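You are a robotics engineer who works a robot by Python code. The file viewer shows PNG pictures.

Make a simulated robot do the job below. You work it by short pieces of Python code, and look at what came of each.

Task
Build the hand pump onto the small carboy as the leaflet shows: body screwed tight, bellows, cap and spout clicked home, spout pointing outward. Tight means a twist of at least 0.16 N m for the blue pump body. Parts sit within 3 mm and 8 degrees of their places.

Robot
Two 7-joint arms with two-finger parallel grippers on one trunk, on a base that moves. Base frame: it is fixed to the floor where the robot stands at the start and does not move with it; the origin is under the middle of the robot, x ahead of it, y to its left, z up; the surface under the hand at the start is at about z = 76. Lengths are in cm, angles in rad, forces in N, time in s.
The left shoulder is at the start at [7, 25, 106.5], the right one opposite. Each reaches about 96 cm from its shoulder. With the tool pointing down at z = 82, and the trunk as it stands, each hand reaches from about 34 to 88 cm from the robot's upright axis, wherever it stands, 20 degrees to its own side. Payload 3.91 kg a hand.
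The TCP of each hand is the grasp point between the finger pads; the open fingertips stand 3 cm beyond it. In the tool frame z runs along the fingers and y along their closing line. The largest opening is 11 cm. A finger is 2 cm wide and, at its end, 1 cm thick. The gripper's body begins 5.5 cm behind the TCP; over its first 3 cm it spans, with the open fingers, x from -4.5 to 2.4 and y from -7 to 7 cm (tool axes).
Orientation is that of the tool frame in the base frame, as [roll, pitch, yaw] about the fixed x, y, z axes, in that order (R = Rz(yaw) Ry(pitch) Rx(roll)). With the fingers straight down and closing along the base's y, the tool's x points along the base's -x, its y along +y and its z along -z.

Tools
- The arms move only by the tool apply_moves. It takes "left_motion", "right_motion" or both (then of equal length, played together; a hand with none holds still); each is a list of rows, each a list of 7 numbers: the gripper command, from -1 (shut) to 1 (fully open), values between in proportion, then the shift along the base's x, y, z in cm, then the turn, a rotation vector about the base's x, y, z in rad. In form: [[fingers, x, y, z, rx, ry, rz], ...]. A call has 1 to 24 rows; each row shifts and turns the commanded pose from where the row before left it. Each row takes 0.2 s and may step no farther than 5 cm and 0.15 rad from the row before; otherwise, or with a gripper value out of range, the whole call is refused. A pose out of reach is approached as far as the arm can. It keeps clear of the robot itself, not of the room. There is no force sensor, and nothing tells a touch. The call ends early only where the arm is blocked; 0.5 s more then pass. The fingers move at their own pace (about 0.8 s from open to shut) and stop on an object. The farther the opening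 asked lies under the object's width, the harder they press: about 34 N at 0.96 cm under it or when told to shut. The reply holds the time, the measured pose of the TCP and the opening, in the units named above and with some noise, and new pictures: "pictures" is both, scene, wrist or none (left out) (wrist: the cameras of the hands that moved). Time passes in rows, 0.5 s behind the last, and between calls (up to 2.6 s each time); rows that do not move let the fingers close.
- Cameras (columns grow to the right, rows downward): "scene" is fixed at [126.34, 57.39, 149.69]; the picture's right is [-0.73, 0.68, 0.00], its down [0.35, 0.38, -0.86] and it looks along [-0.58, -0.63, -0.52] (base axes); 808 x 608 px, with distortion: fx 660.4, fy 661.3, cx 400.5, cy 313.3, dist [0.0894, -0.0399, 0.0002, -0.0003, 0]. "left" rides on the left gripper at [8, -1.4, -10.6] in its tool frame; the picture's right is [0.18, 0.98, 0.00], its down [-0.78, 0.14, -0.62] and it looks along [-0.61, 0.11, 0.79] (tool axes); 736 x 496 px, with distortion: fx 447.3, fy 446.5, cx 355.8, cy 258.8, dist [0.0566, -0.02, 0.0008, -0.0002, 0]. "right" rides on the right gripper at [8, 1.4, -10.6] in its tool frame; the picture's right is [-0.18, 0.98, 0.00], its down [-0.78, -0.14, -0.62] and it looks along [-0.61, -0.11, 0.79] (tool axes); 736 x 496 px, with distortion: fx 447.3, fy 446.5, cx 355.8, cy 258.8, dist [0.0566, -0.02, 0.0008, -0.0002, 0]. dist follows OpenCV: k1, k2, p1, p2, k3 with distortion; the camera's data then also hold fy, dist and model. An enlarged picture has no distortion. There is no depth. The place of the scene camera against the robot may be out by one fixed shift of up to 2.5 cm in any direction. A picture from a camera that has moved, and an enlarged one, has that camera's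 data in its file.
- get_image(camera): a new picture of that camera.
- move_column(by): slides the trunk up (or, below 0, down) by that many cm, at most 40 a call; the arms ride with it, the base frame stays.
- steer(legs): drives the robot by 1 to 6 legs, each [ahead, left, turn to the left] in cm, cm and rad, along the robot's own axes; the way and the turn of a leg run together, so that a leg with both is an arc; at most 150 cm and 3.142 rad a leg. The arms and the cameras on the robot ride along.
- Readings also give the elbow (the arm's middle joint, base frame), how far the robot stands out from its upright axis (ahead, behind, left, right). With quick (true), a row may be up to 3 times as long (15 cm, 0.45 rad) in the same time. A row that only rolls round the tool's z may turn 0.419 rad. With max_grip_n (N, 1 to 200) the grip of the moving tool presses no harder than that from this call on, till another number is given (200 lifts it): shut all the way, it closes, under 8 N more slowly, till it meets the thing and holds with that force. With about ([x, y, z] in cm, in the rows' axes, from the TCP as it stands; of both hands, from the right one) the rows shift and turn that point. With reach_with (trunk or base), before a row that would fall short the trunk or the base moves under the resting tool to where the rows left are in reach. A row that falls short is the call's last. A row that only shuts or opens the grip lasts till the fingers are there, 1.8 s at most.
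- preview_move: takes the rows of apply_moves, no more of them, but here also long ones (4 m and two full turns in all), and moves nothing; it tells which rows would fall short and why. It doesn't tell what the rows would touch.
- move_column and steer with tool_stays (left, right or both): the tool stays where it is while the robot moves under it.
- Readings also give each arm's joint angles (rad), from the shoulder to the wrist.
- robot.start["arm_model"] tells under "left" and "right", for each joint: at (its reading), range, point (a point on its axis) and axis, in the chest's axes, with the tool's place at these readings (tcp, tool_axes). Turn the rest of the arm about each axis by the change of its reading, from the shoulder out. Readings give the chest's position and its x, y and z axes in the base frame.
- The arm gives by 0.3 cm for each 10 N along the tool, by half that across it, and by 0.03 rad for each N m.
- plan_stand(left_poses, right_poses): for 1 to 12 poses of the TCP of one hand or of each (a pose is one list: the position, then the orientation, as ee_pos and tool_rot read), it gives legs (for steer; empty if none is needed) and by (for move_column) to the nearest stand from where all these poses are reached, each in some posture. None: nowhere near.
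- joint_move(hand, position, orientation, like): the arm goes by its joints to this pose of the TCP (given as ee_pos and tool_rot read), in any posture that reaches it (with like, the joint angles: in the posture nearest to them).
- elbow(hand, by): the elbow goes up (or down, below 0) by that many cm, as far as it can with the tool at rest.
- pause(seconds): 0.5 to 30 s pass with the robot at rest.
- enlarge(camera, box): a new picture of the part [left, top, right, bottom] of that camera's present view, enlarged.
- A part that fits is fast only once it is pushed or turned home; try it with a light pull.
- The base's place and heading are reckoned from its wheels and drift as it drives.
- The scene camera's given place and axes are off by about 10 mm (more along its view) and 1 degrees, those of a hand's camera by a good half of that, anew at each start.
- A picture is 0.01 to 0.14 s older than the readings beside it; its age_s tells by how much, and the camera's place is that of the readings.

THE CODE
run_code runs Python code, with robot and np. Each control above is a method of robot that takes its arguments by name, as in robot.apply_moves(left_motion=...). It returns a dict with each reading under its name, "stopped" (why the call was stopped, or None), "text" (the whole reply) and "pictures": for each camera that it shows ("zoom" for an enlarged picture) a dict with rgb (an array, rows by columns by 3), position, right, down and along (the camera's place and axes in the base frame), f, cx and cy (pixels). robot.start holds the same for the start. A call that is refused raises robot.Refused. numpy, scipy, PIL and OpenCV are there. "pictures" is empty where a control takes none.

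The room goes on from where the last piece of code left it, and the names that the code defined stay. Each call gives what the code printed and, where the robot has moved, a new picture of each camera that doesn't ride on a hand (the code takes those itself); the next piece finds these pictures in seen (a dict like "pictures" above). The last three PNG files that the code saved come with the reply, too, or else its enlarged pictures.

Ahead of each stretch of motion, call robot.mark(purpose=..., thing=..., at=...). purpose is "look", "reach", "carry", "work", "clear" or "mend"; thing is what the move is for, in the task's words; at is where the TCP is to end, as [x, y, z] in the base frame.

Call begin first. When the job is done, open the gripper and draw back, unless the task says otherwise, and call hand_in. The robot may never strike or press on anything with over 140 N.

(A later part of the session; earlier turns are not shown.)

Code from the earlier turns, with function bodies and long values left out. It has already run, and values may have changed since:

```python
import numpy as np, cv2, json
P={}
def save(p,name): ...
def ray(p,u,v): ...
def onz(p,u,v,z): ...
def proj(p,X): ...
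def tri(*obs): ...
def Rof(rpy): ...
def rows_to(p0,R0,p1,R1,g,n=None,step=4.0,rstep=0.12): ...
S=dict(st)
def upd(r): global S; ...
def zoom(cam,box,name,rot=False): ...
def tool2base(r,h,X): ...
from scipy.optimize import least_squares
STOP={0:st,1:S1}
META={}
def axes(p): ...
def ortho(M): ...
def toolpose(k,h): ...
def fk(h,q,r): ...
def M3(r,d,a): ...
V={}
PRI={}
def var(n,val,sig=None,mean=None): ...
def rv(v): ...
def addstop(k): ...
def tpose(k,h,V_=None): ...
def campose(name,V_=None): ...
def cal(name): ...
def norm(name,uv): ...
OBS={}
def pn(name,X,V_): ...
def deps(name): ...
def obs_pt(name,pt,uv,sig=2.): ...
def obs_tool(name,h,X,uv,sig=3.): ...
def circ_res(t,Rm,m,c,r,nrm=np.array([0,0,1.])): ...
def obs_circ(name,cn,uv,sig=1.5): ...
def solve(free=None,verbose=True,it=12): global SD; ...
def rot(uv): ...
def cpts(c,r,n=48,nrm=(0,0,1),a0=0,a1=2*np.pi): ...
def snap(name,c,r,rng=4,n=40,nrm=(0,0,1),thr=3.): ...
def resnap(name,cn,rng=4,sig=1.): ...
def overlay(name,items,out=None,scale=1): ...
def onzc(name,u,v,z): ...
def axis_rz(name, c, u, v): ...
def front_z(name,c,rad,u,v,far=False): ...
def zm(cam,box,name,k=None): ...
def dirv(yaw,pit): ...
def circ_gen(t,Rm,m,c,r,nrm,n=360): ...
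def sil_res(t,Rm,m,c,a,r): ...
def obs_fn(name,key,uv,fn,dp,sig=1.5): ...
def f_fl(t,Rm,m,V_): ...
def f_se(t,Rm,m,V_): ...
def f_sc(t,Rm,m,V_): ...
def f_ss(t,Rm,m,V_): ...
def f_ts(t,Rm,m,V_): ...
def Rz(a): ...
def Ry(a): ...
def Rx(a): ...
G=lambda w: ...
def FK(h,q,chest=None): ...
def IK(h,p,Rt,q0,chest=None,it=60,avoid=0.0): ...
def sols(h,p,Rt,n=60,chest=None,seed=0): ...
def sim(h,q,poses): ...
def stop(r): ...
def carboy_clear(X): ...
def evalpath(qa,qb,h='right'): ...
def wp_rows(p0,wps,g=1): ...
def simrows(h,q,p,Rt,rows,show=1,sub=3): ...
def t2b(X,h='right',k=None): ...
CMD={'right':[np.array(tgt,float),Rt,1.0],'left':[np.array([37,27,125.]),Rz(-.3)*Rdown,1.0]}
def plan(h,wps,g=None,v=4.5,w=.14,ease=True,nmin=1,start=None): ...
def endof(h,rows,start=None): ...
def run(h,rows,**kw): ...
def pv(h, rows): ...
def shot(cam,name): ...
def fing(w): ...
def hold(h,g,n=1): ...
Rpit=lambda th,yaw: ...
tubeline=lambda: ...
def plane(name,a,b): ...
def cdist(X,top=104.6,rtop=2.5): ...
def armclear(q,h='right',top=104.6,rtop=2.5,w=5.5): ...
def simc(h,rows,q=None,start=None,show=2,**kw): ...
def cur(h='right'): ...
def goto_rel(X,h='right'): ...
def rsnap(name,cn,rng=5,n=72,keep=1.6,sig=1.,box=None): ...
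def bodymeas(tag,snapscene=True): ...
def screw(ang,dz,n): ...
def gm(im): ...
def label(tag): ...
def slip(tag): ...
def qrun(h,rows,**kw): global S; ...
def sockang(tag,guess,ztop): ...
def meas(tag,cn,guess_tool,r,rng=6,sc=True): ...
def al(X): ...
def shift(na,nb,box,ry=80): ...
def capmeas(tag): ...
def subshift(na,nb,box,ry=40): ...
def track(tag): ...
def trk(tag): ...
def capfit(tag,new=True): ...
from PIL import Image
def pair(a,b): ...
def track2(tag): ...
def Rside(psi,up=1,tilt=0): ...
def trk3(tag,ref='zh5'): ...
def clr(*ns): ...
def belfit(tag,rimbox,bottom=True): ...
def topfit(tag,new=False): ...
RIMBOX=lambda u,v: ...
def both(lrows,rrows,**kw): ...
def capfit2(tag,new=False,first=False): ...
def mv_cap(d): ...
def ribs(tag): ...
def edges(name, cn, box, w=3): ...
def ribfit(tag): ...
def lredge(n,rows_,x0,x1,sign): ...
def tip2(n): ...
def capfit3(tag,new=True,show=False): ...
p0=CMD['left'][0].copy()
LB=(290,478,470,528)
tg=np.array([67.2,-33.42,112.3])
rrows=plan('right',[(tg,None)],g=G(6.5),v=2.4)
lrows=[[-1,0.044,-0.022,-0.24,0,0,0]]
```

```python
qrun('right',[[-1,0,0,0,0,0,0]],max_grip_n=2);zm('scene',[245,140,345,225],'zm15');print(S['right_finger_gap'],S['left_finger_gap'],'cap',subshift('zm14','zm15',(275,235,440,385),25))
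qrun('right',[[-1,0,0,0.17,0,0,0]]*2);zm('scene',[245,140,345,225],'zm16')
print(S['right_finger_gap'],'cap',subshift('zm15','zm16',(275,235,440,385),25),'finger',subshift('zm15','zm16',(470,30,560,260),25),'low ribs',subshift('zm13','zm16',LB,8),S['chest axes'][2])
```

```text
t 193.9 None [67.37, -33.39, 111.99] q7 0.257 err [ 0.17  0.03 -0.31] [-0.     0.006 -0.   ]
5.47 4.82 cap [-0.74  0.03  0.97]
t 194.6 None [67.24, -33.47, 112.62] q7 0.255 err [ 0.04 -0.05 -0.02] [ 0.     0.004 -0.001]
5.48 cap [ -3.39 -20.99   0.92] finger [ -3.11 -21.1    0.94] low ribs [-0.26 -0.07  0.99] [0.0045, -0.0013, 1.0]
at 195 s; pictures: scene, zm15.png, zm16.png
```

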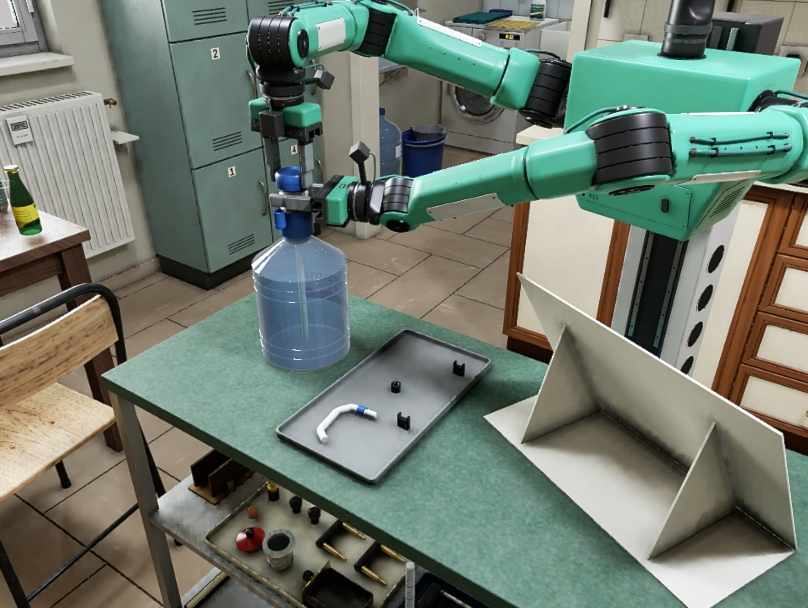

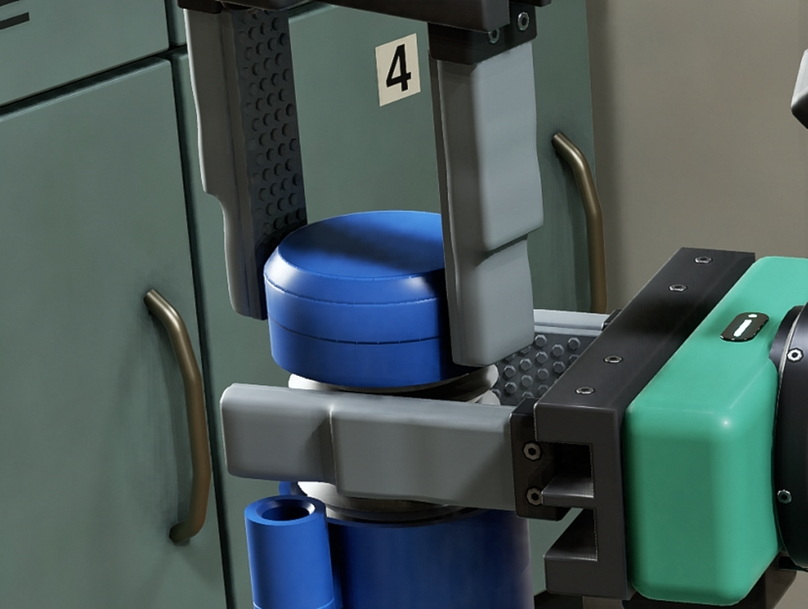

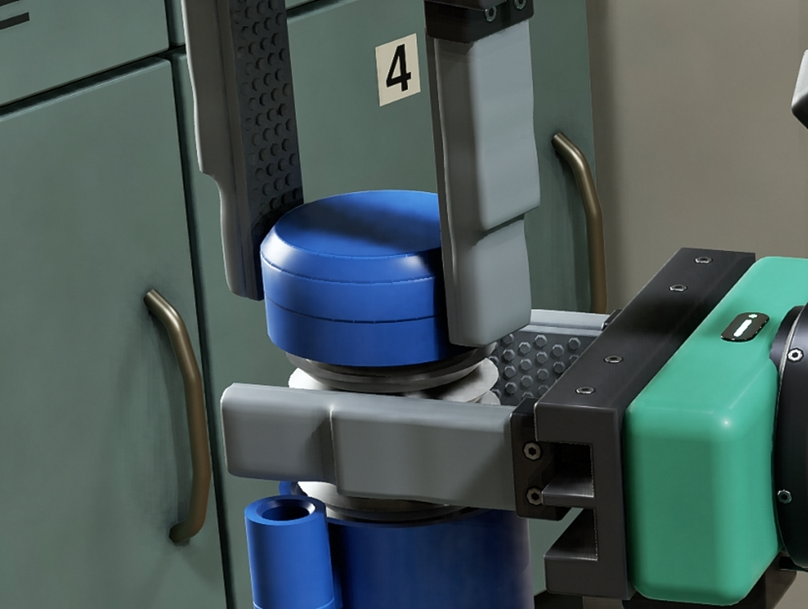

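```python
HB=(600,240,790,560)
for n in ['zk3','zk4','zk5','zk6','zm1','zm2','zm3','zm4','zm5','zm6','zm7','zm8','zm9','zm10','zm11','zm12','zm13','zm14','zm15','zm16']:
    print(n,'left hand',subshift('zm1',n,HB,20),'cap vs 13',subshift('zm13',n,(262,290,440,392),25),'low ribs',subshift('zk4',n,LB,14),'socket',subshift('zm1',n,(240,495,330,600),6),STOP[META[n][1]]['chest axes'][2][:2])
im=np.vstack([cv2.resize(P[n]['rgb'][340:420,260:520],None,fx=4,fy=4,interpolation=cv2.INTER_CUBIC) for n in ['zm7','zm8','zm13','zm16']]);Image.fromarray(im).save('o1.png')
```

```text
zk3 left hand [ 6.01 -8.62  0.92] cap vs 13 [  5.51 -12.16   0.22] low ribs [ 1.97 -7.13  0.72] socket [-0.07 -0.1   0.73] [0.0046, -0.002]
zk4 left hand [ 4.06 -0.71  0.94] cap vs 13 [ 3.29 -4.84  0.21] low ribs [-0. -0.  1.] socket [-0.04 -0.02  0.73] [0.0033, -0.0013]
zk5 left hand [ 3.38 -0.88  0.94] cap vs 13 [ 3.11 -4.98  0.22] low ribs [-0.06 -0.11  0.99] socket [-0.1  -0.13  0.73] [0.0047, -0.0021]
zk6 left hand [ 3.23 -0.99  0.95] cap vs 13 [ 2.96 -4.95  0.22] low ribs [-0.12 -0.08  0.99] socket [-0.16 -0.09  0.73] [0.0047, -0.0023]
zm1 left hand [-0. -0.  1.] cap vs 13 [  6.27 -14.94   0.22] low ribs [-0.28  0.04  0.43] socket [-0.    0.01  1.  ] [0.0045, -0.0019]
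zm2 left hand [-0.19 -0.32  0.99] cap vs 13 [ -4.84 -16.3    0.74] low ribs [-0.3   0.02  0.43] socket [ 0.02 -0.05  1.  ] [0.0044, -0.002]
zm3 left hand [ 1.16 -0.55  0.98] cap vs 13 [-3.68 -5.33  0.77] low ribs [-0.45  0.06  0.44] socket [-0.1  -0.03  0.98] [0.0042, -0.0018]
zm4 left hand [ 2.62 -2.14  0.97] cap vs 13 [-3.01 -3.2   0.8 ] low ribs [-0.33 -0.11  0.48] socket [-0.02 -0.02  0.93] [0.0035, -0.0015]
zm5 left hand [ 2.88 -1.94  0.98] cap vs 13 [-2.97 -2.82  0.81] low ribs [-0.27 -0.08  0.49] socket [-0.    0.01  0.93] [0.0031, -0.0014]
zm6 left hand [ 4.18 -2.28  0.97] cap vs 13 [-2.56  1.39  0.85] low ribs [-0.56  0.    0.46] socket [-0.1   0.19  0.9 ] [0.0027, -0.0012]
zm7 left hand [0.12 0.62 0.97] cap vs 13 [-7.64  1.37  0.83] low ribs [-0.62  0.18  0.41] socket [-0.19  0.19  0.98] [0.0039, -0.0017]
zm8 left hand [ 5.71 -1.27  0.95] cap vs 13 [-0.47  0.33  0.97] low ribs [-0.04 -0.18  0.97] socket [-0.25  0.04  0.74] [0.0039, -0.0018]
zm9 left hand [  0.73 -11.42   0.94] cap vs 13 [-5.71 -9.1   0.97] low ribs [-5.26 -9.87  0.64] socket [-0.26 -0.05  0.73] [0.0042, -0.0018]
zm10 left hand [  2.22 -11.53   0.94] cap vs 13 [-4.59 -9.32  0.96] low ribs [-4.11 -9.96  0.65] socket [-0.23 -0.07  0.73] [0.0045, -0.0019]
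zm11 left hand [  7.66 -11.46   0.94] cap vs 13 [ 1.31 -9.42  0.96] low ribs [  1.28 -10.12   0.69] socket [-0.13 -0.09  0.73] [0.0046, -0.0019]
zm12 left hand [ 6.95 -0.74  0.94] cap vs 13 [0.4  0.16 0.97] low ribs [ 0.31 -0.37  0.96] socket [ 0.02 -0.07  0.74] [0.0036, -0.0016]
zm13 left hand [ 6.03 -1.25  0.94] cap vs 13 [-0.   -0.01  1.  ] low ribs [-0.2  -0.51  0.94] socket [-0.04 -0.15  0.74] [0.0054, -0.0022]
zm14 left hand [ 6.09 -1.72  0.95] cap vs 13 [-0.39  0.02  0.96] low ribs [ 0.04 -0.49  0.93] socket [-0.17 -0.14  0.74] [0.0045, -0.0015]
zm15 left hand [ 5.54 -2.25  0.94] cap vs 13 [-1.    0.06  0.93] low ribs [-0.19 -0.41  0.94] socket [-0.35 -0.06  0.73] [0.0043, -0.0013]
zm16 left hand [ 5.8  -2.04  0.95] cap vs 13 [ -4.76 -20.99   0.72] low ribs [-0.48 -0.61  0.94] socket [-0.24 -0.18  0.73] [0.0045, -0.0013]
at 195 s; pictures: o1.png
```

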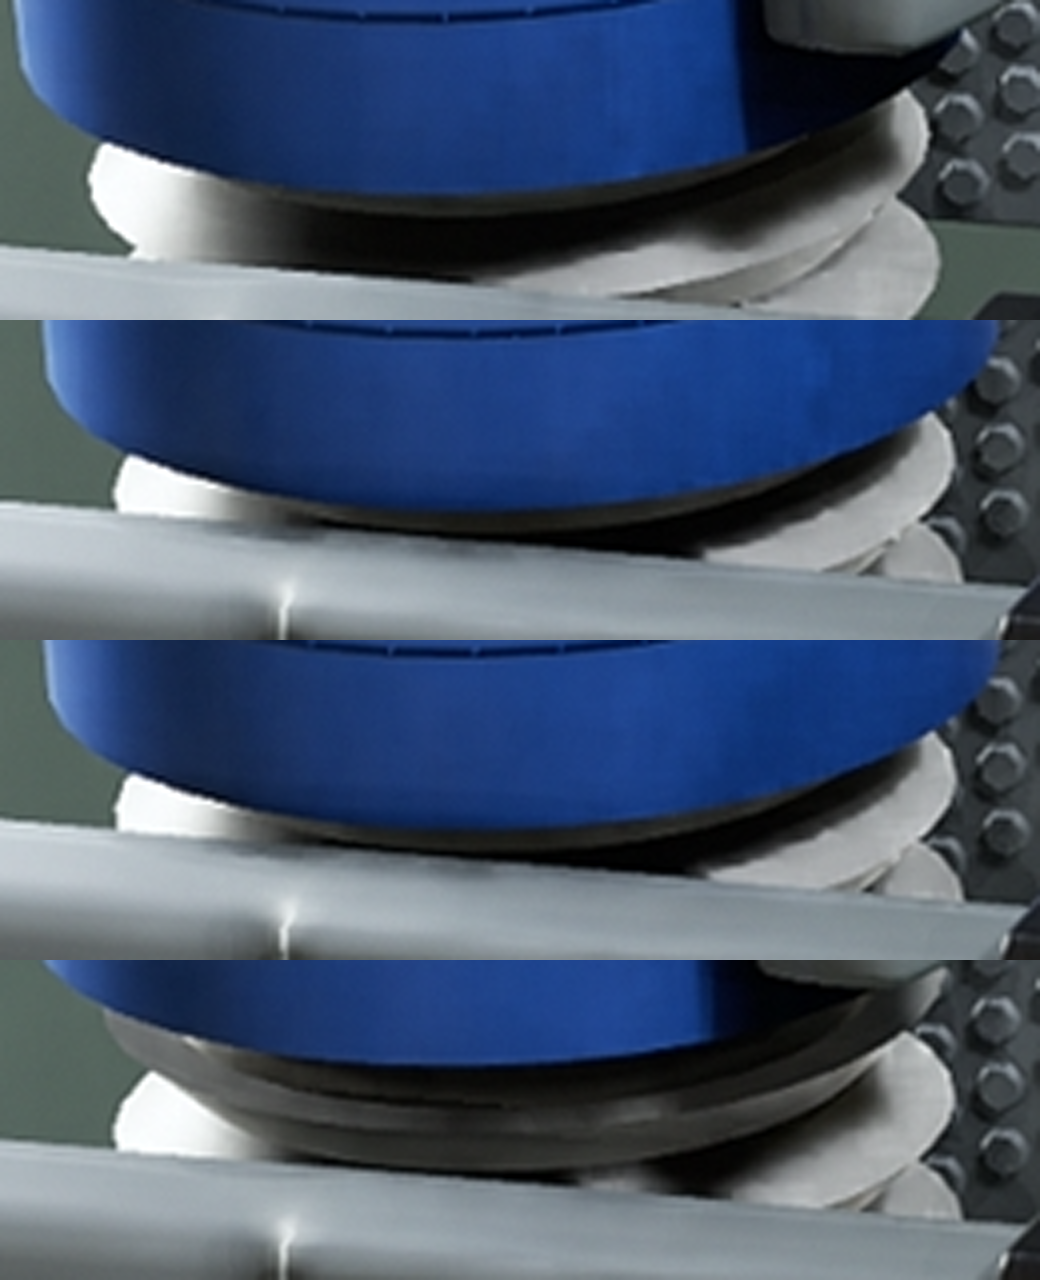

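```python
def capfit4(tag,new=True):
    # the left hand is clamped on the fast bellows, so its camera is fixed to it
    z,l_='zm'+tag,'lm'+tag
    if new: zm('scene',[245,140,345,225],z);zm('left',[160,0,560,400],l_,k=KL8)
    ul=proj(cal(l_),V['cbt'][:3]);uz=proj(cal(z),V['cbt'][:3]);free_=S['right_finger_gap']<1 or not new
    for it in range(3):
        w=(8,4,2.5)[it]
        o=[rsnap(z,'cbt',w,box=lambda u,v:v>uz[1]+6 and u<440),rsnap(z,'cm',w,box=lambda u,v:u<322 or (u<436 and v>proj(cal(z),V['cm'][:3])[1]+18)),
           rsnap(l_,'cbt',w,n=144,box=lambda u,v:v>ul[1]+15 and(u>425 or u<282))]
        OBS[(z,'link')]=(lambda V_:np.r_[(V_['cm'][:2]-V_['cbt'][:2])/.01,(V_['cm'][2]-V_['cbt'][2]-2.485)/.02],['cm','cbt'])
        solve(free=['cm','cbt'],verbose=False)
    c=(V['cm'][:3]+V['cbt'][:3])/2;clr(z,l_)
    if 'CREF' in globals(): print(o,'\n   cap from its fast place',(c-CREF).round(3),'px',subshift('zm13',z,(262,290,440,392),28),'low ribs',subshift('zm13',z,LB,8),'chest',S['chest axes'][2][:2])
    return c
import io,contextlib
_solve=solve
def solve(free=None,verbose=True,it=12):
    with contextlib.redirect_stdout(io.StringIO()) as f_: _solve(free,verbose,it)
    s=f_.getvalue().replace('bad []\n','')
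    if s: print(s,end='')
KL8=META['lm8'][1];nl=f'n_left{KL8}';PRI[nl]=(np.zeros(6),np.array([.15,.15,.15,.003,.003,.003]))
V['cm'][:3]=[67.09,-33.41,111.125];V['cbt'][:3]=V['cm'][:3]-[0,0,2.485];mv_cap([0,0,0])
for w in(9,5,3):
    print(rsnap('lm8','cbt',w,n=144,box=lambda u,v:v>300),rsnap('lm8','cm',w),rsnap('lm8','rib3',min(w,5),n=144,box=lambda u,v:v>385));solve(free=[nl],verbose=False)
clr('lm8');print(V[nl])
CREF=capfit4('8',False);print(CREF)
p0=CMD['right'][0].copy()
robot.mark(purpose='mend',thing='lift the cap clear and set it back',at=[float(p0[0]),float(p0[1]),float(p0[2]-0.35)])
rows=[[-1,0,0,dz,0,0,0] for dz in (0.5,1.3,1.5,0.9,0.3)]+[[-1,-0.03,0.02,-0.4,0,0,0]]+[[-1,0,0,dz,0,0,0] for dz in (-1.1,-1.2,-0.9,-0.55,-0.3)]
qrun('right',rows,max_grip_n=3);mv_cap([0,0,0.5]);capfit4('17')
```

```text
(32, 66) (51, 60) (44, 44)
(36, 65) (52, 60) (43, 43)
(57, 64) (51, 56) (43, 43)
[ 0.034 -0.059 -0.11  -0.006 -0.004  0.   ]
[ 67.094 -33.416 109.871]
t 197.2 None [67.21, -33.43, 112.83] q7 0.258 err [ 0.04 -0.03  0.14] [ 0.002  0.004 -0.003]
bad [(('zm17', 'cbt'), 1.7), (('lm17', 'cbt'), 1.8), (('zm17', 'link'), 3.1)]
bad [(('zm17', 'link'), 2.6)]
bad [(('zm17', 'link'), 1.9)]
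[(14, 16), (29, 34), (23, 29)] 
   cap from its fast place [-0.033 -0.318  0.331] px [ 1.54 -3.2   0.27] low ribs [-0.2  -0.01  0.99] chest [0.0044, -0.0014]
at 197 s; pictures: scene, zm17.png, lm17.png
```

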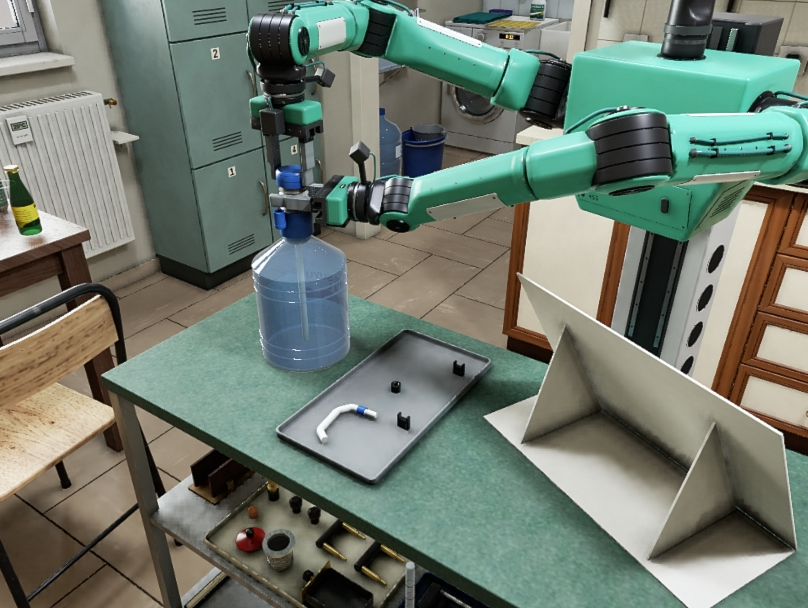

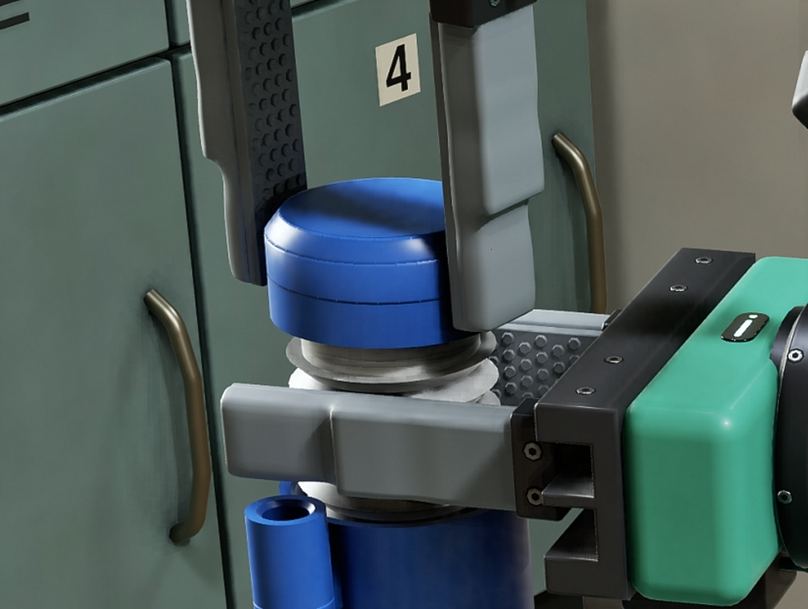

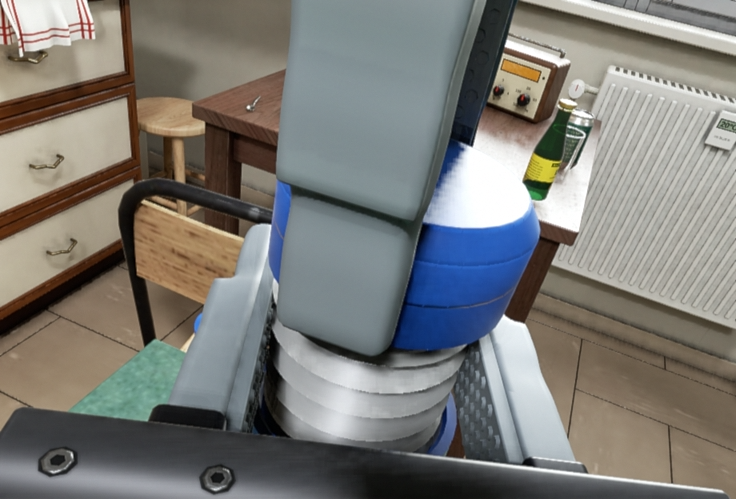

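```python
zm('right',[200,10,560,370],'rm17')
k=max(STOP);nr=f'n_right{k}'
def capmodel(x):
    c=x[:3];n=np.array([x[3],x[4],1.]);n/=np.linalg.norm(n)
    return n,[(c,2.41),(c-n*2.485,2.8)]
def captilt(tag,x0,its=(12,7,4,2.5),show=True,useL=True):
    z,l_,r_='zm'+tag,'lm'+tag,'rm'+tag;x=np.r_[x0,0,0,0].astype(float)
    for w in its:
        n,C=capmodel(x);obs=[]
        uz=proj(cal(z),C[1][0]);ut=proj(cal(z),C[0][0]);ul=proj(cal(l_),C[1][0])
        spec=[(z,1,lambda u,v:v>uz[1]+6 and u<440),(z,0,lambda u,v:u<436)]
        if useL: spec+=[(l_,1,lambda u,v:v>ul[1]+15 and u>415),(l_,0,lambda u,v:u>455)]
        for nm,i,bx in spec:
            uv=snap(nm,C[i][0],C[i][1],w,96,n);uv=uv[np.array([bool(bx(*q)) for q in uv])];obs.append((nm,i,uv))
        def fn(x):
            n,C=capmodel(x);out=[]
            for nm,i,uv in obs:
                cu=proj(cal(nm),cpts(C[i][0],C[i][1],360,n));j=((uv[:,None]-cu[None])**2).sum(2).argmin(1);tg=np.roll(cu,-1,0)[j]-np.roll(cu,1,0)[j];tg/=np.linalg.norm(tg,axis=1)[:,None]
                out.append((uv-cu[j])[:,0]*tg[:,1]-(uv-cu[j])[:,1]*tg[:,0])
            return np.r_[np.concatenate(out),x[5:]]
        s=least_squares(fn,x,loss='cauchy',f_scale=1.,diff_step=None,x_scale=[1,1,1,.2,.2,1,1,1]);x=s.x
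    n,C=capmodel(x);print('top',(C[0][0]-[67.094,-33.416,111.114]).round(3),'lower edge',(C[1][0]-[67.094,-33.416,108.629]).round(3),'normal',n.round(3),'rms',np.sqrt(np.median(s.fun**2)).round(2))
    if show:
        for nm,o in((z,'o1'),(l_,'o2'),(r_,'o3')):
            if nm in P: overlay(nm,[cpts(c,r,48,n) for c,r in C],o)
    return x[:5]
x17=captilt('17',[67.0,-33.55,111.95,-0.04,-0.04])
```

```text
top [-0.184 -0.116  0.818] lower edge [-0.111 -0.095  0.819] normal [-0.029 -0.008  1.   ] rms 0.73
at 197 s; pictures: o1.png, o2.png, o3.png
```

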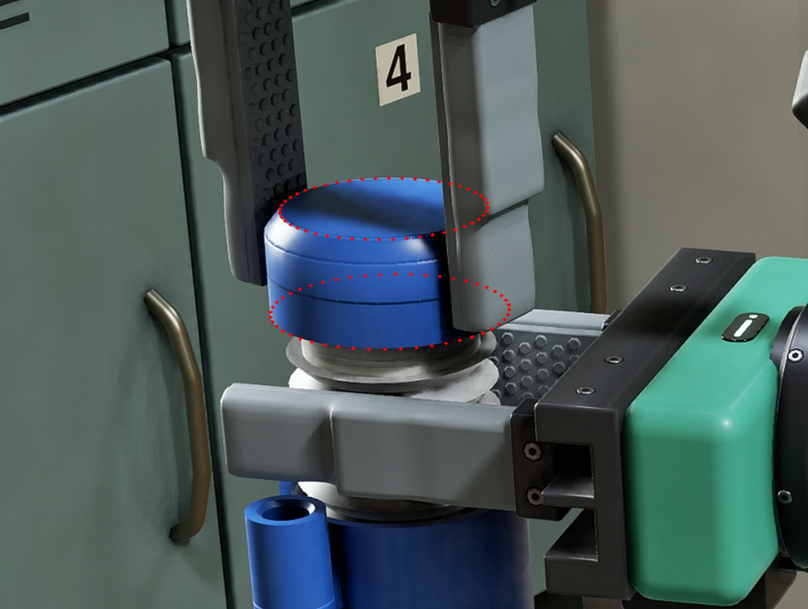

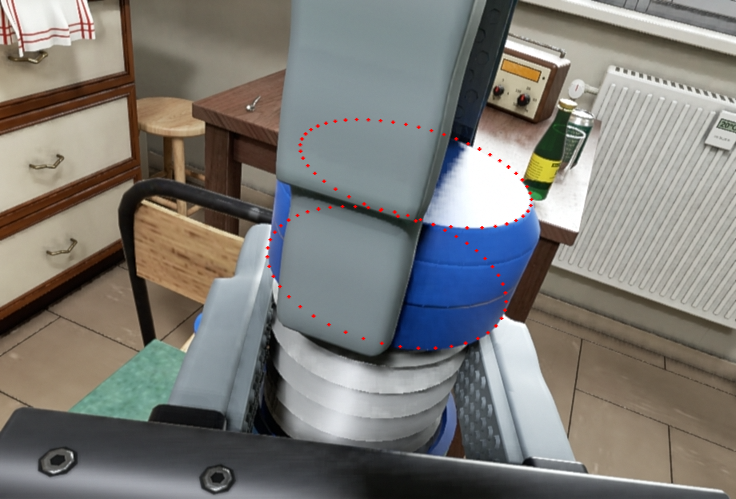

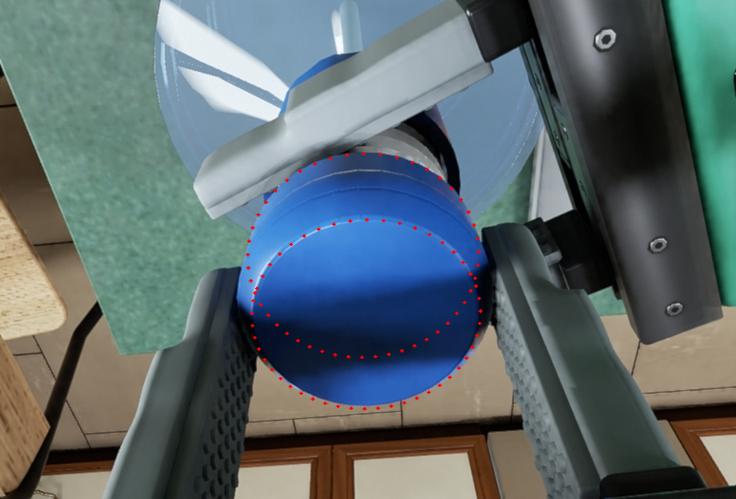

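```python
rows=[[-1,0.12,0.065,0.08,-0.005,0.017,0],[-1,0.11,0.06,0,-0.005,0.016,0],[-1,0,0,-0.25,0,0,0],[-1,0,0,-0.25,0,0,0]]
qrun('right',rows)
zm('scene',[245,140,345,225],'zm18');zm('left',[160,0,560,400],'lm18',k=KL8);zm('right',[200,10,560,370],'rm18')
x18=captilt('18',[67.09,-33.42,111.52,0,0]);print(S['chest axes'][2])
print('reference');captilt('8',[67.09,-33.42,111.12,0,0],show=False)
```

```text
t 198.3 None [67.36, -33.33, 112.2] q7 0.25 err [-0.04  -0.055 -0.07 ] [0.005 0.003 0.001]
top [-0.036 -0.049  0.319] lower edge [-0.039 -0.041  0.319] normal [ 0.001 -0.003  1.   ] rms 0.44
[0.0046, -0.0014, 1.0]
reference
top [0.016 0.02  0.017] lower edge [-0.003 -0.004  0.018] normal [0.007 0.01  1.   ] rms 0.47
at 198 s; pictures: scene, o1.png, o2.png, o3.png
```

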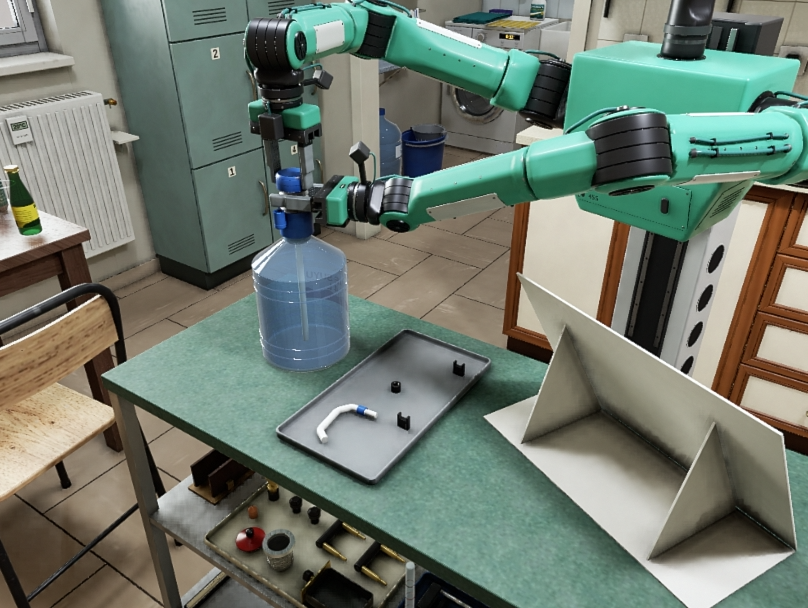

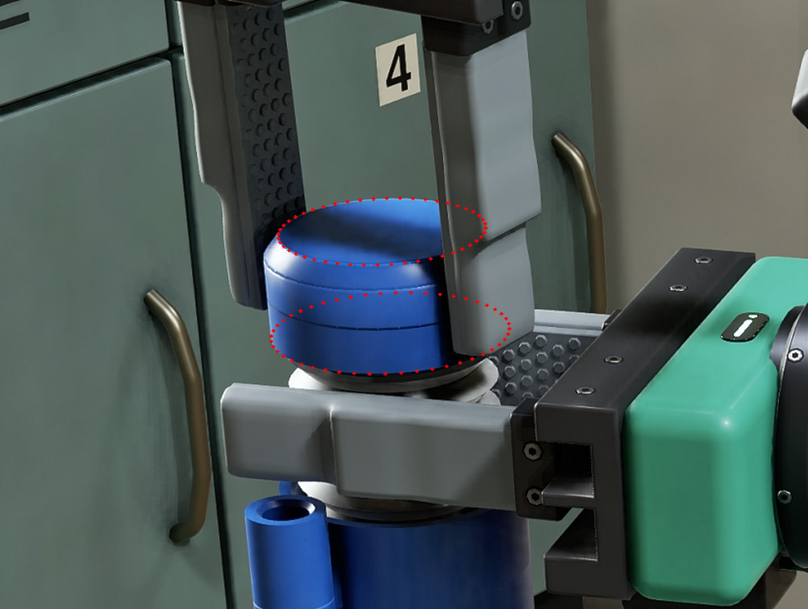

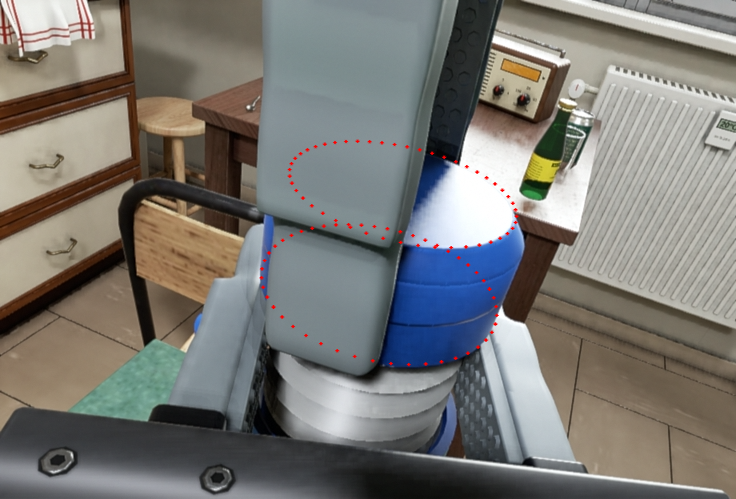

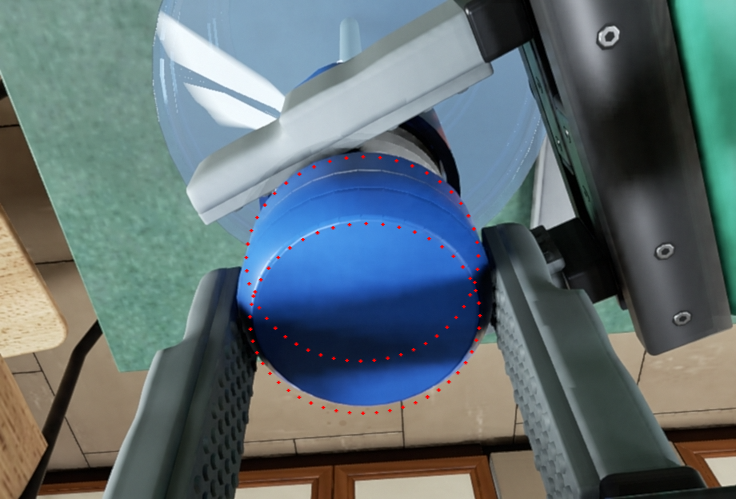

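```python
qrun('right',[[-1,0.035,0.035,-0.19,0,0,0]])
zm('scene',[245,140,345,225],'zm19');zm('left',[160,0,560,400],'lm19',k=KL8)
x19=captilt('19',[67.09,-33.42,111.24,0,0],its=(5,3,2.5),show=False);print(S['chest axes'][2],subshift('zm13','zm19',(262,290,440,392),28))
```

```text
t 198.8 None [67.29, -33.33, 112.21] q7 0.248 err [-0.145 -0.09   0.13 ] [0.005 0.003 0.001]
top [ 0.039 -0.034  0.143] lower edge [ 0.034 -0.022  0.143] normal [ 0.002 -0.005  1.   ] rms 0.51
[0.0045, -0.0015, 1.0] [-3.09 -5.55  0.71]
at 199 s; pictures: scene, zm19.png, lm19.png
```

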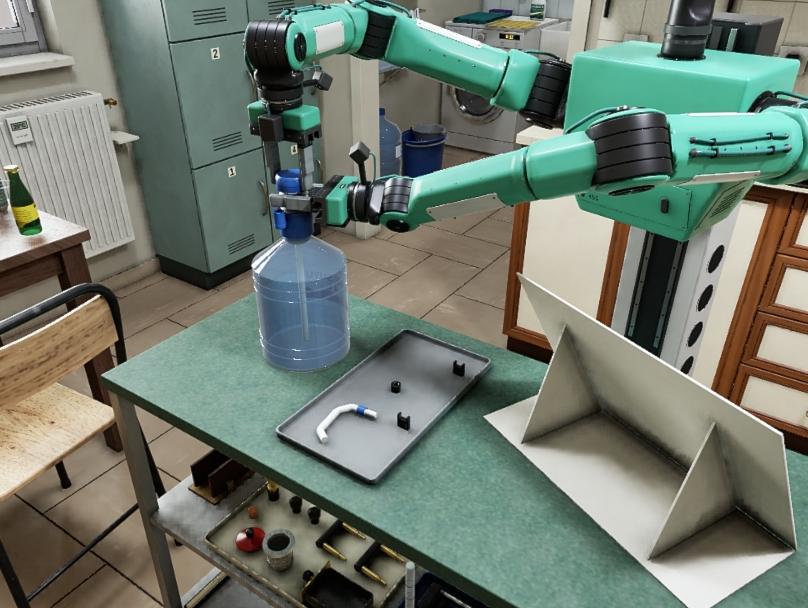

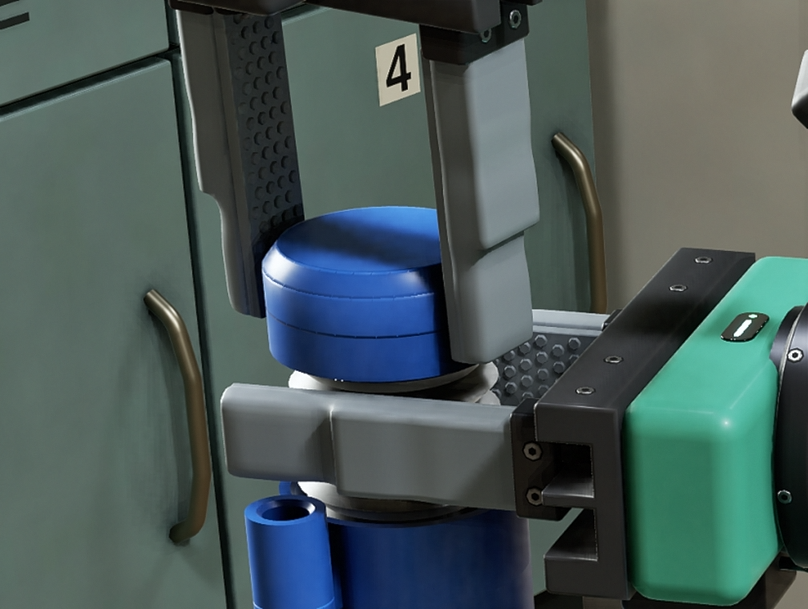

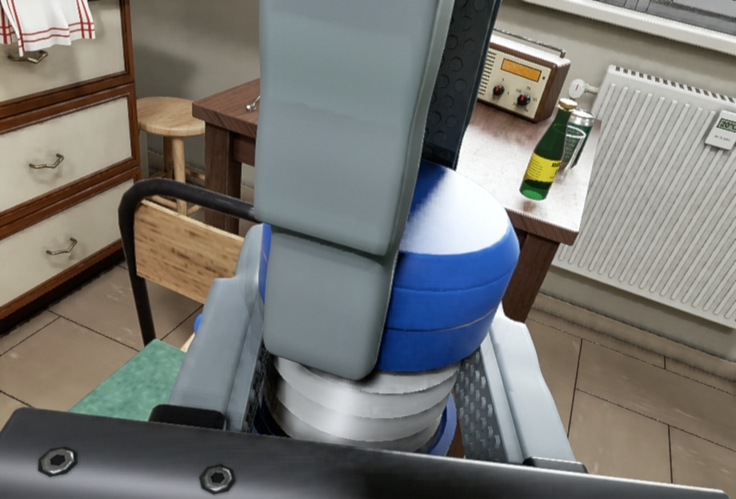

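```python
robot.mark(purpose='reach',thing='top of the cap',at=[67.1,-33.4,114.6])
g=G(6.4);p0=CMD['right'][0].copy();print(p0)
rows=[[-1,-0.03,0.025,0,0,0,0],[-1,0,0,0,0,0,0],[g,0,0,0,0,0,0],[g,0,0,0.6,0,0,0],[g,-0.1,-0.06,1.3,0.005,-0.017,0],[g,-0.13,-0.09,1.0,0.005,-0.016,0],[g,0,0,0.25,0,0,0],[-1,0,0,0,0,0,0],[-1,0,0,-0.3,0,0,0],[-1,0,0,-0.25,0,0,0]]
print(endof('right',rows)[0],endof('right',rows)[1].as_matrix()[:,2])
qrun('right',rows,max_grip_n=200)
zm('scene',[245,140,345,225],'zm20');zm('left',[160,0,560,400],'lm20',k=KL8)
x20=captilt('20',[67.09,-33.42,111.24,0,0],its=(5,3,2.5),show=False);print(S['chest axes'][2],subshift('zm13','zm20',(262,290,440,392),28),'left px',subshift('lm8','lm20',(255,250,520,380),25),'finger vs 33',subshift('zc33','zm20',(290,60,455,200),45))
```

```text
[ 67.435 -33.24  112.08 ]
[ 67.175 -33.365 114.68 ] [-0.  0. -1.]
t 202.4 None [67.14, -33.64, 114.7] q7 0.25 err [-0.035 -0.275  0.02 ] [-0.002 -0.004 -0.   ]
top [0.028 0.052 0.145] lower edge [0.013 0.028 0.145] normal [0.006 0.01  1.   ] rms 0.5
[0.0045, -0.0015, 1.0] [-0.21 -4.23  0.81] left px [-0.65 -3.84  0.85] finger vs 33 [-8.21 -6.8   0.98]
at 202 s; pictures: scene, zm20.png, lm20.png
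```

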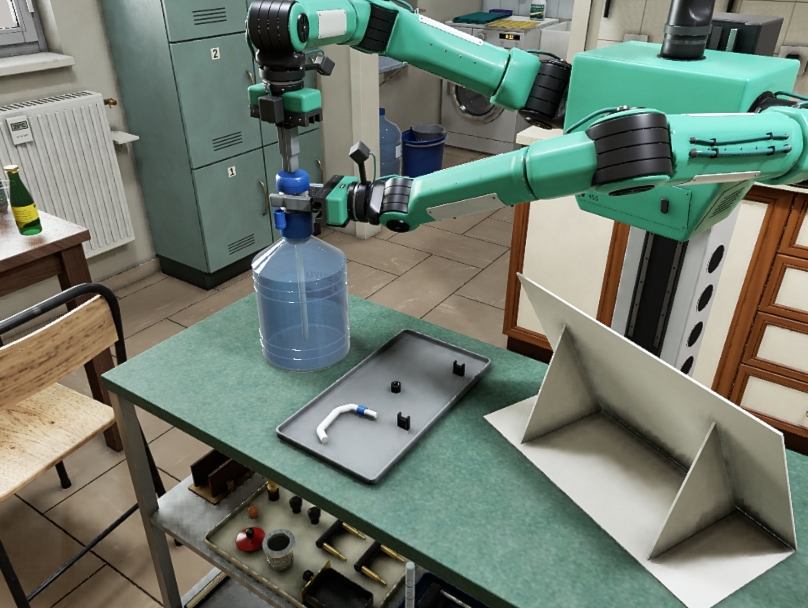

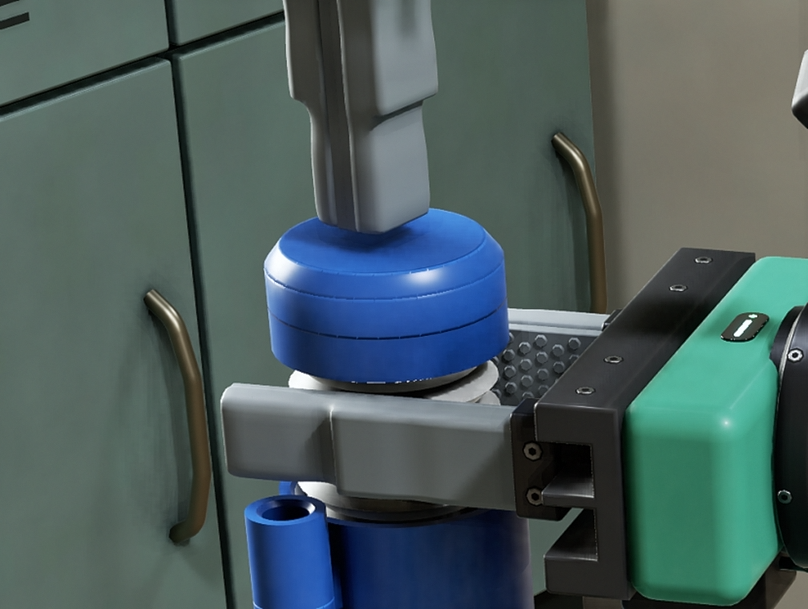

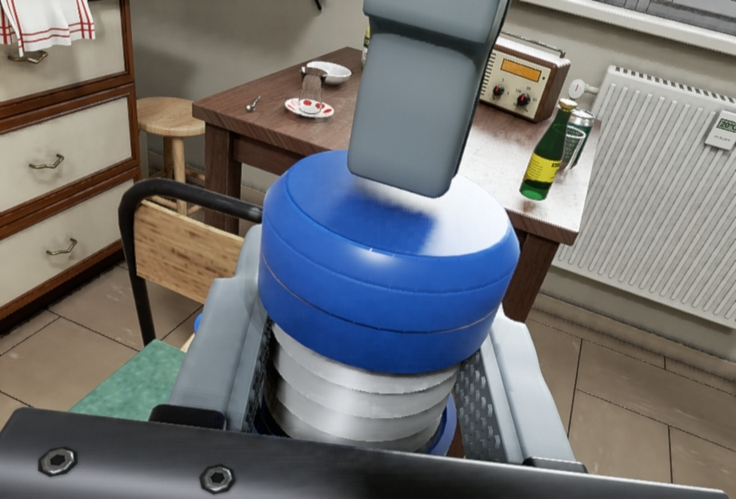

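```python
robot.mark(purpose='work',thing='press the cap home',at=[67.1,-33.42,114.15])
rrows=[[-1,-0.05,0.18,-0.2,0,0,0],[-1,0,0,-0.25,0,0,0],[-1,0.05,-0.025,-0.36,0,0,0],[-1,0.05,-0.025,-0.36,0,0,0]]
lrows=[[-1,0,0.08,0,0,0,0],[-1,0,0,-0.04,0,0,0],[-1,0.035,-0.017,-0.04,0,0,0],[-1,0.035,-0.017,-0.04,0,0,0]]
both(lrows,rrows)
zm('scene',[245,140,345,225],'zm21');zm('left',[160,0,560,400],'lm21',k=KL8)
x21=captilt('21',[67.09,-33.42,111.16,0,0],its=(6,3,2.5),show=False);print(S['chest axes'][2],'cap',subshift('zm13','zm21',(262,290,500,392),28),'left px',subshift('lm8','lm21',(255,250,520,380),25),'finger',subshift('zm20','zm21',(290,60,455,200),45),'ribs',subshift('zm13','zm21',LB,8),'hand',subshift('zm13','zm21',HB,8))
```

```text
t 203.4 stopped None
left [67.02, -33.46, 107.25] [-1.306, -1.566, -2.793] gap 4.82 q [1.721, -0.206, -2.033, 1.216, -0.475, -0.534, -0.698] elb [45.48, 15.02, 121.36]
right [67.18, -33.23, 114.22] [-3.139, 0.005, -2.842] gap 0.0 q [2.054, 0.749, -1.915, 1.353, 1.906, -1.641, 0.255] elb [34.37, -50.84, 130.25]
top [0.04  0.073 0.129] lower edge [0.028 0.053 0.129] normal [0.005 0.008 1.   ] rms 0.47
[0.0032, -0.0016, 1.0] cap [ 0.11 -2.72  0.85] left px [-0.89 -3.3   0.89] finger [ 8.3  22.67  0.93] ribs [-0.05  0.24  0.98] hand [0.1  0.86 0.98]
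at 203 s; pictures: scene, zm21.png, lm21.png
```

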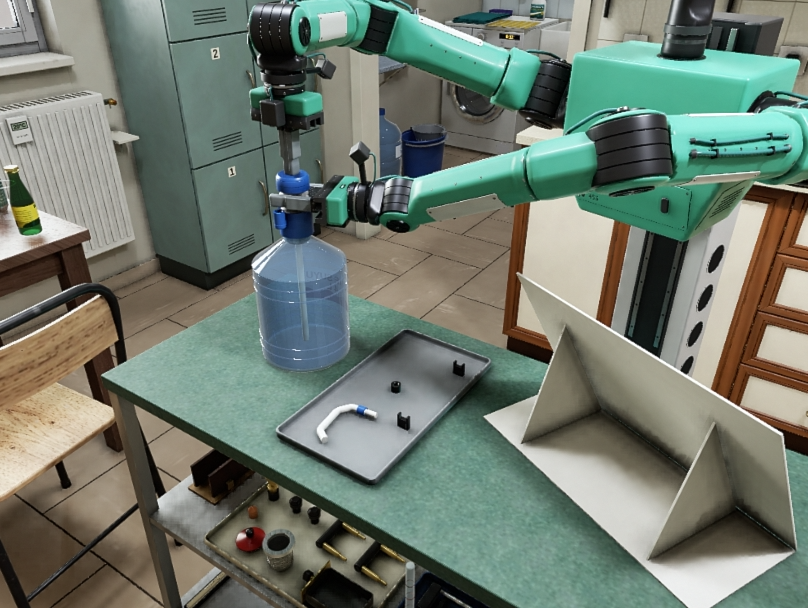

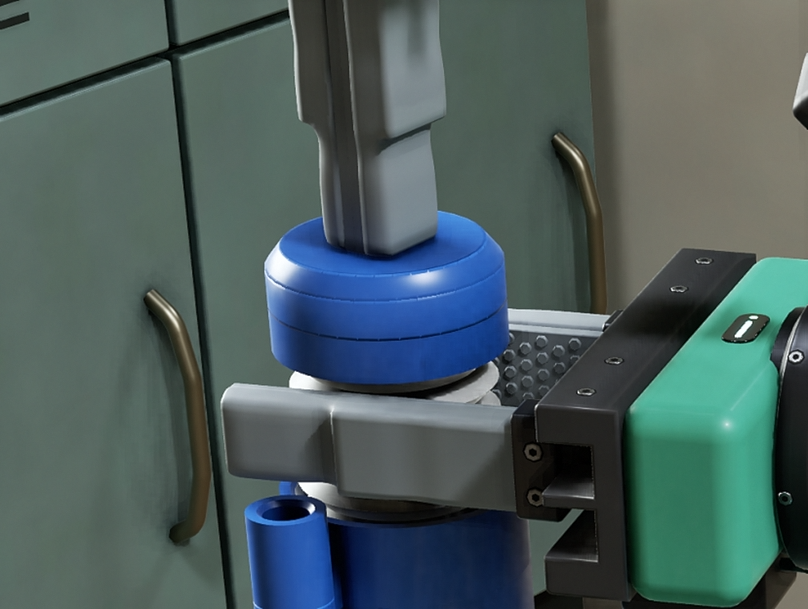

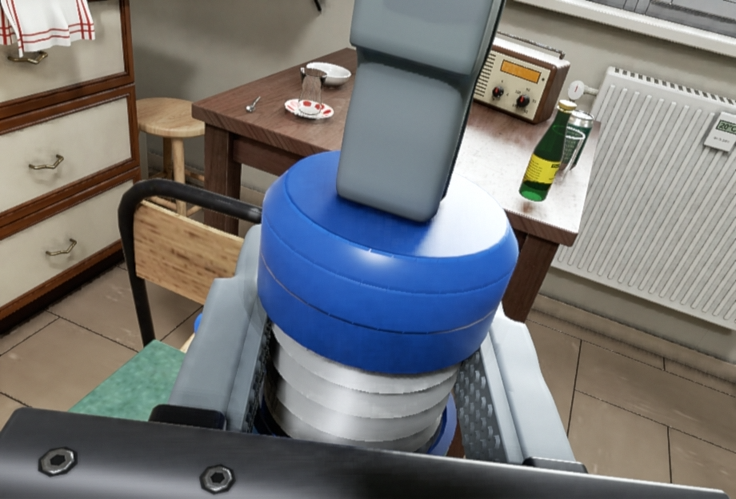

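```python
both([[-1,0.02,-0.01,-0.015,0,0,0]],[[-1,0.025,-0.012,-0.18,0,0,0]])
def capchk(tag):
    zm('scene',[245,140,345,225],'zm'+tag);zm('left',[160,0,560,400],'lm'+tag,k=KL8)
    print(S['chest axes'][2],'cap',subshift('zm13','zm'+tag,(262,290,440,392),28),'left px',subshift('lm8','lm'+tag,(420,250,520,380),25),'ribs',subshift('zm13','zm'+tag,LB,8),'hand',subshift('zm13','zm'+tag,HB,8))
capchk('22');print('finger',subshift('zm21','zm22',(290,60,455,200),45))
```

```text
t 204.0 stopped None
left [67.02, -33.46, 107.25] [-1.095, -1.569, -3.006] gap 4.82 q [1.717, -0.206, -2.032, 1.213, -0.476, -0.532, -0.696] elb [45.21, 14.96, 121.16]
right [67.24, -33.12, 114.22] [-3.139, 0.001, -2.842] gap 0.0 q [2.051, 0.747, -1.913, 1.349, 1.906, -1.642, 0.251] elb [34.3, -50.92, 130.18]
[0.0026, -0.0014, 1.0] cap [0.01 0.76 0.98] left px [ 0.04 -0.01  0.99] ribs [-0.23  0.45  0.97] hand [-0.03  0.7   0.97]
finger [-0.08  4.21  0.99]
at 204 s; pictures: scene, zm22.png, lm22.png
```

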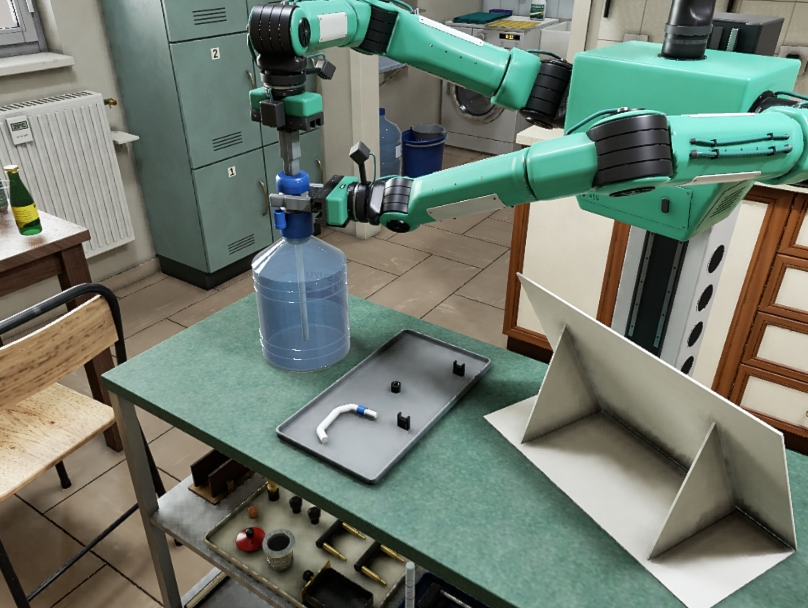

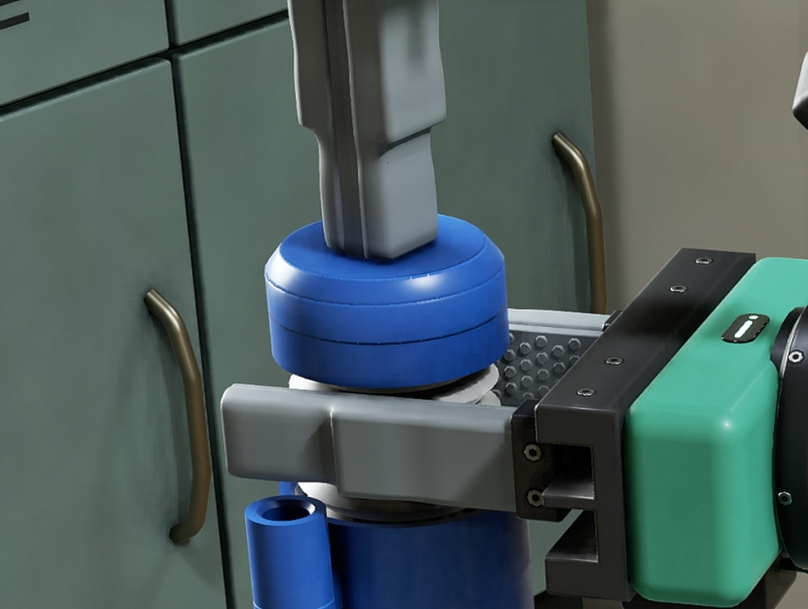

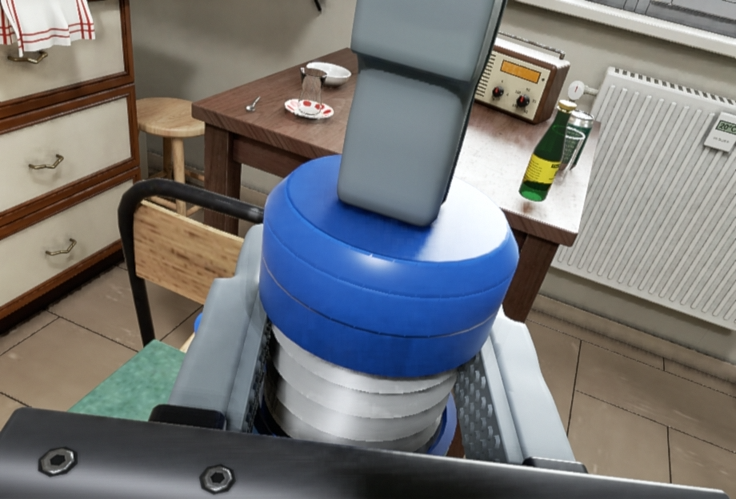

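```python
print(CMD['right'][0])
robot.mark(purpose='reach',thing='cap, for a light pull',at=[67.1,-33.42,112.5])
g=G(6.5)
rrows=[[-1,-0.06,0.03,0.42,0,0,0],[-1,-0.06,0.03,0.45,0,0,0],[-1,0,0,0.5,0,0,0],[g,0,0,0,0,0,0],[g,0,-0.08,-0.5,0,0,0],[g,0,-0.1,-1.0,0,0,0],[g,0,0,-0.45,0,0,0],[g,0,0,-0.2,0,0,0]]
lrows=[[-1,-0.045,0.022,0.05,0,0,0],[-1,-0.045,0.022,0.05,0,0,0]]
print(endof('right',rrows)[0])
both(lrows,rrows);capchk('23');zm('right',[200,10,560,370],'rm23');print('right cam vs gripped',subshift('rm14','rm23',(270,160,460,400),25))
```

```text
[ 67.25  -33.247 113.33 ]
[ 67.13  -33.367 112.55 ]
t 206.3 stopped None
left [67.02, -33.46, 107.25] [-1.378, -1.568, -2.723] gap 4.82 q [1.724, -0.204, -2.033, 1.223, -0.469, -0.538, -0.702] elb [45.48, 15.31, 121.39]
right [67.12, -33.66, 112.52] [-3.141, -0.002, -2.843] gap 6.52 q [2.044, 0.759, -1.929, 1.37, 1.902, -1.62, 0.258] elb [34.36, -51.55, 129.72]
[0.0044, -0.002, 1.0] cap [-0.2   0.15  0.98] left px [0.1  0.01 0.97] ribs [-0.22  0.17  0.98] hand [-0.05  0.05  0.97]
right cam vs gripped [  1.68 -10.78   0.52]
at 206 s; pictures: scene, zm23.png, lm23.png, rm23.png
```

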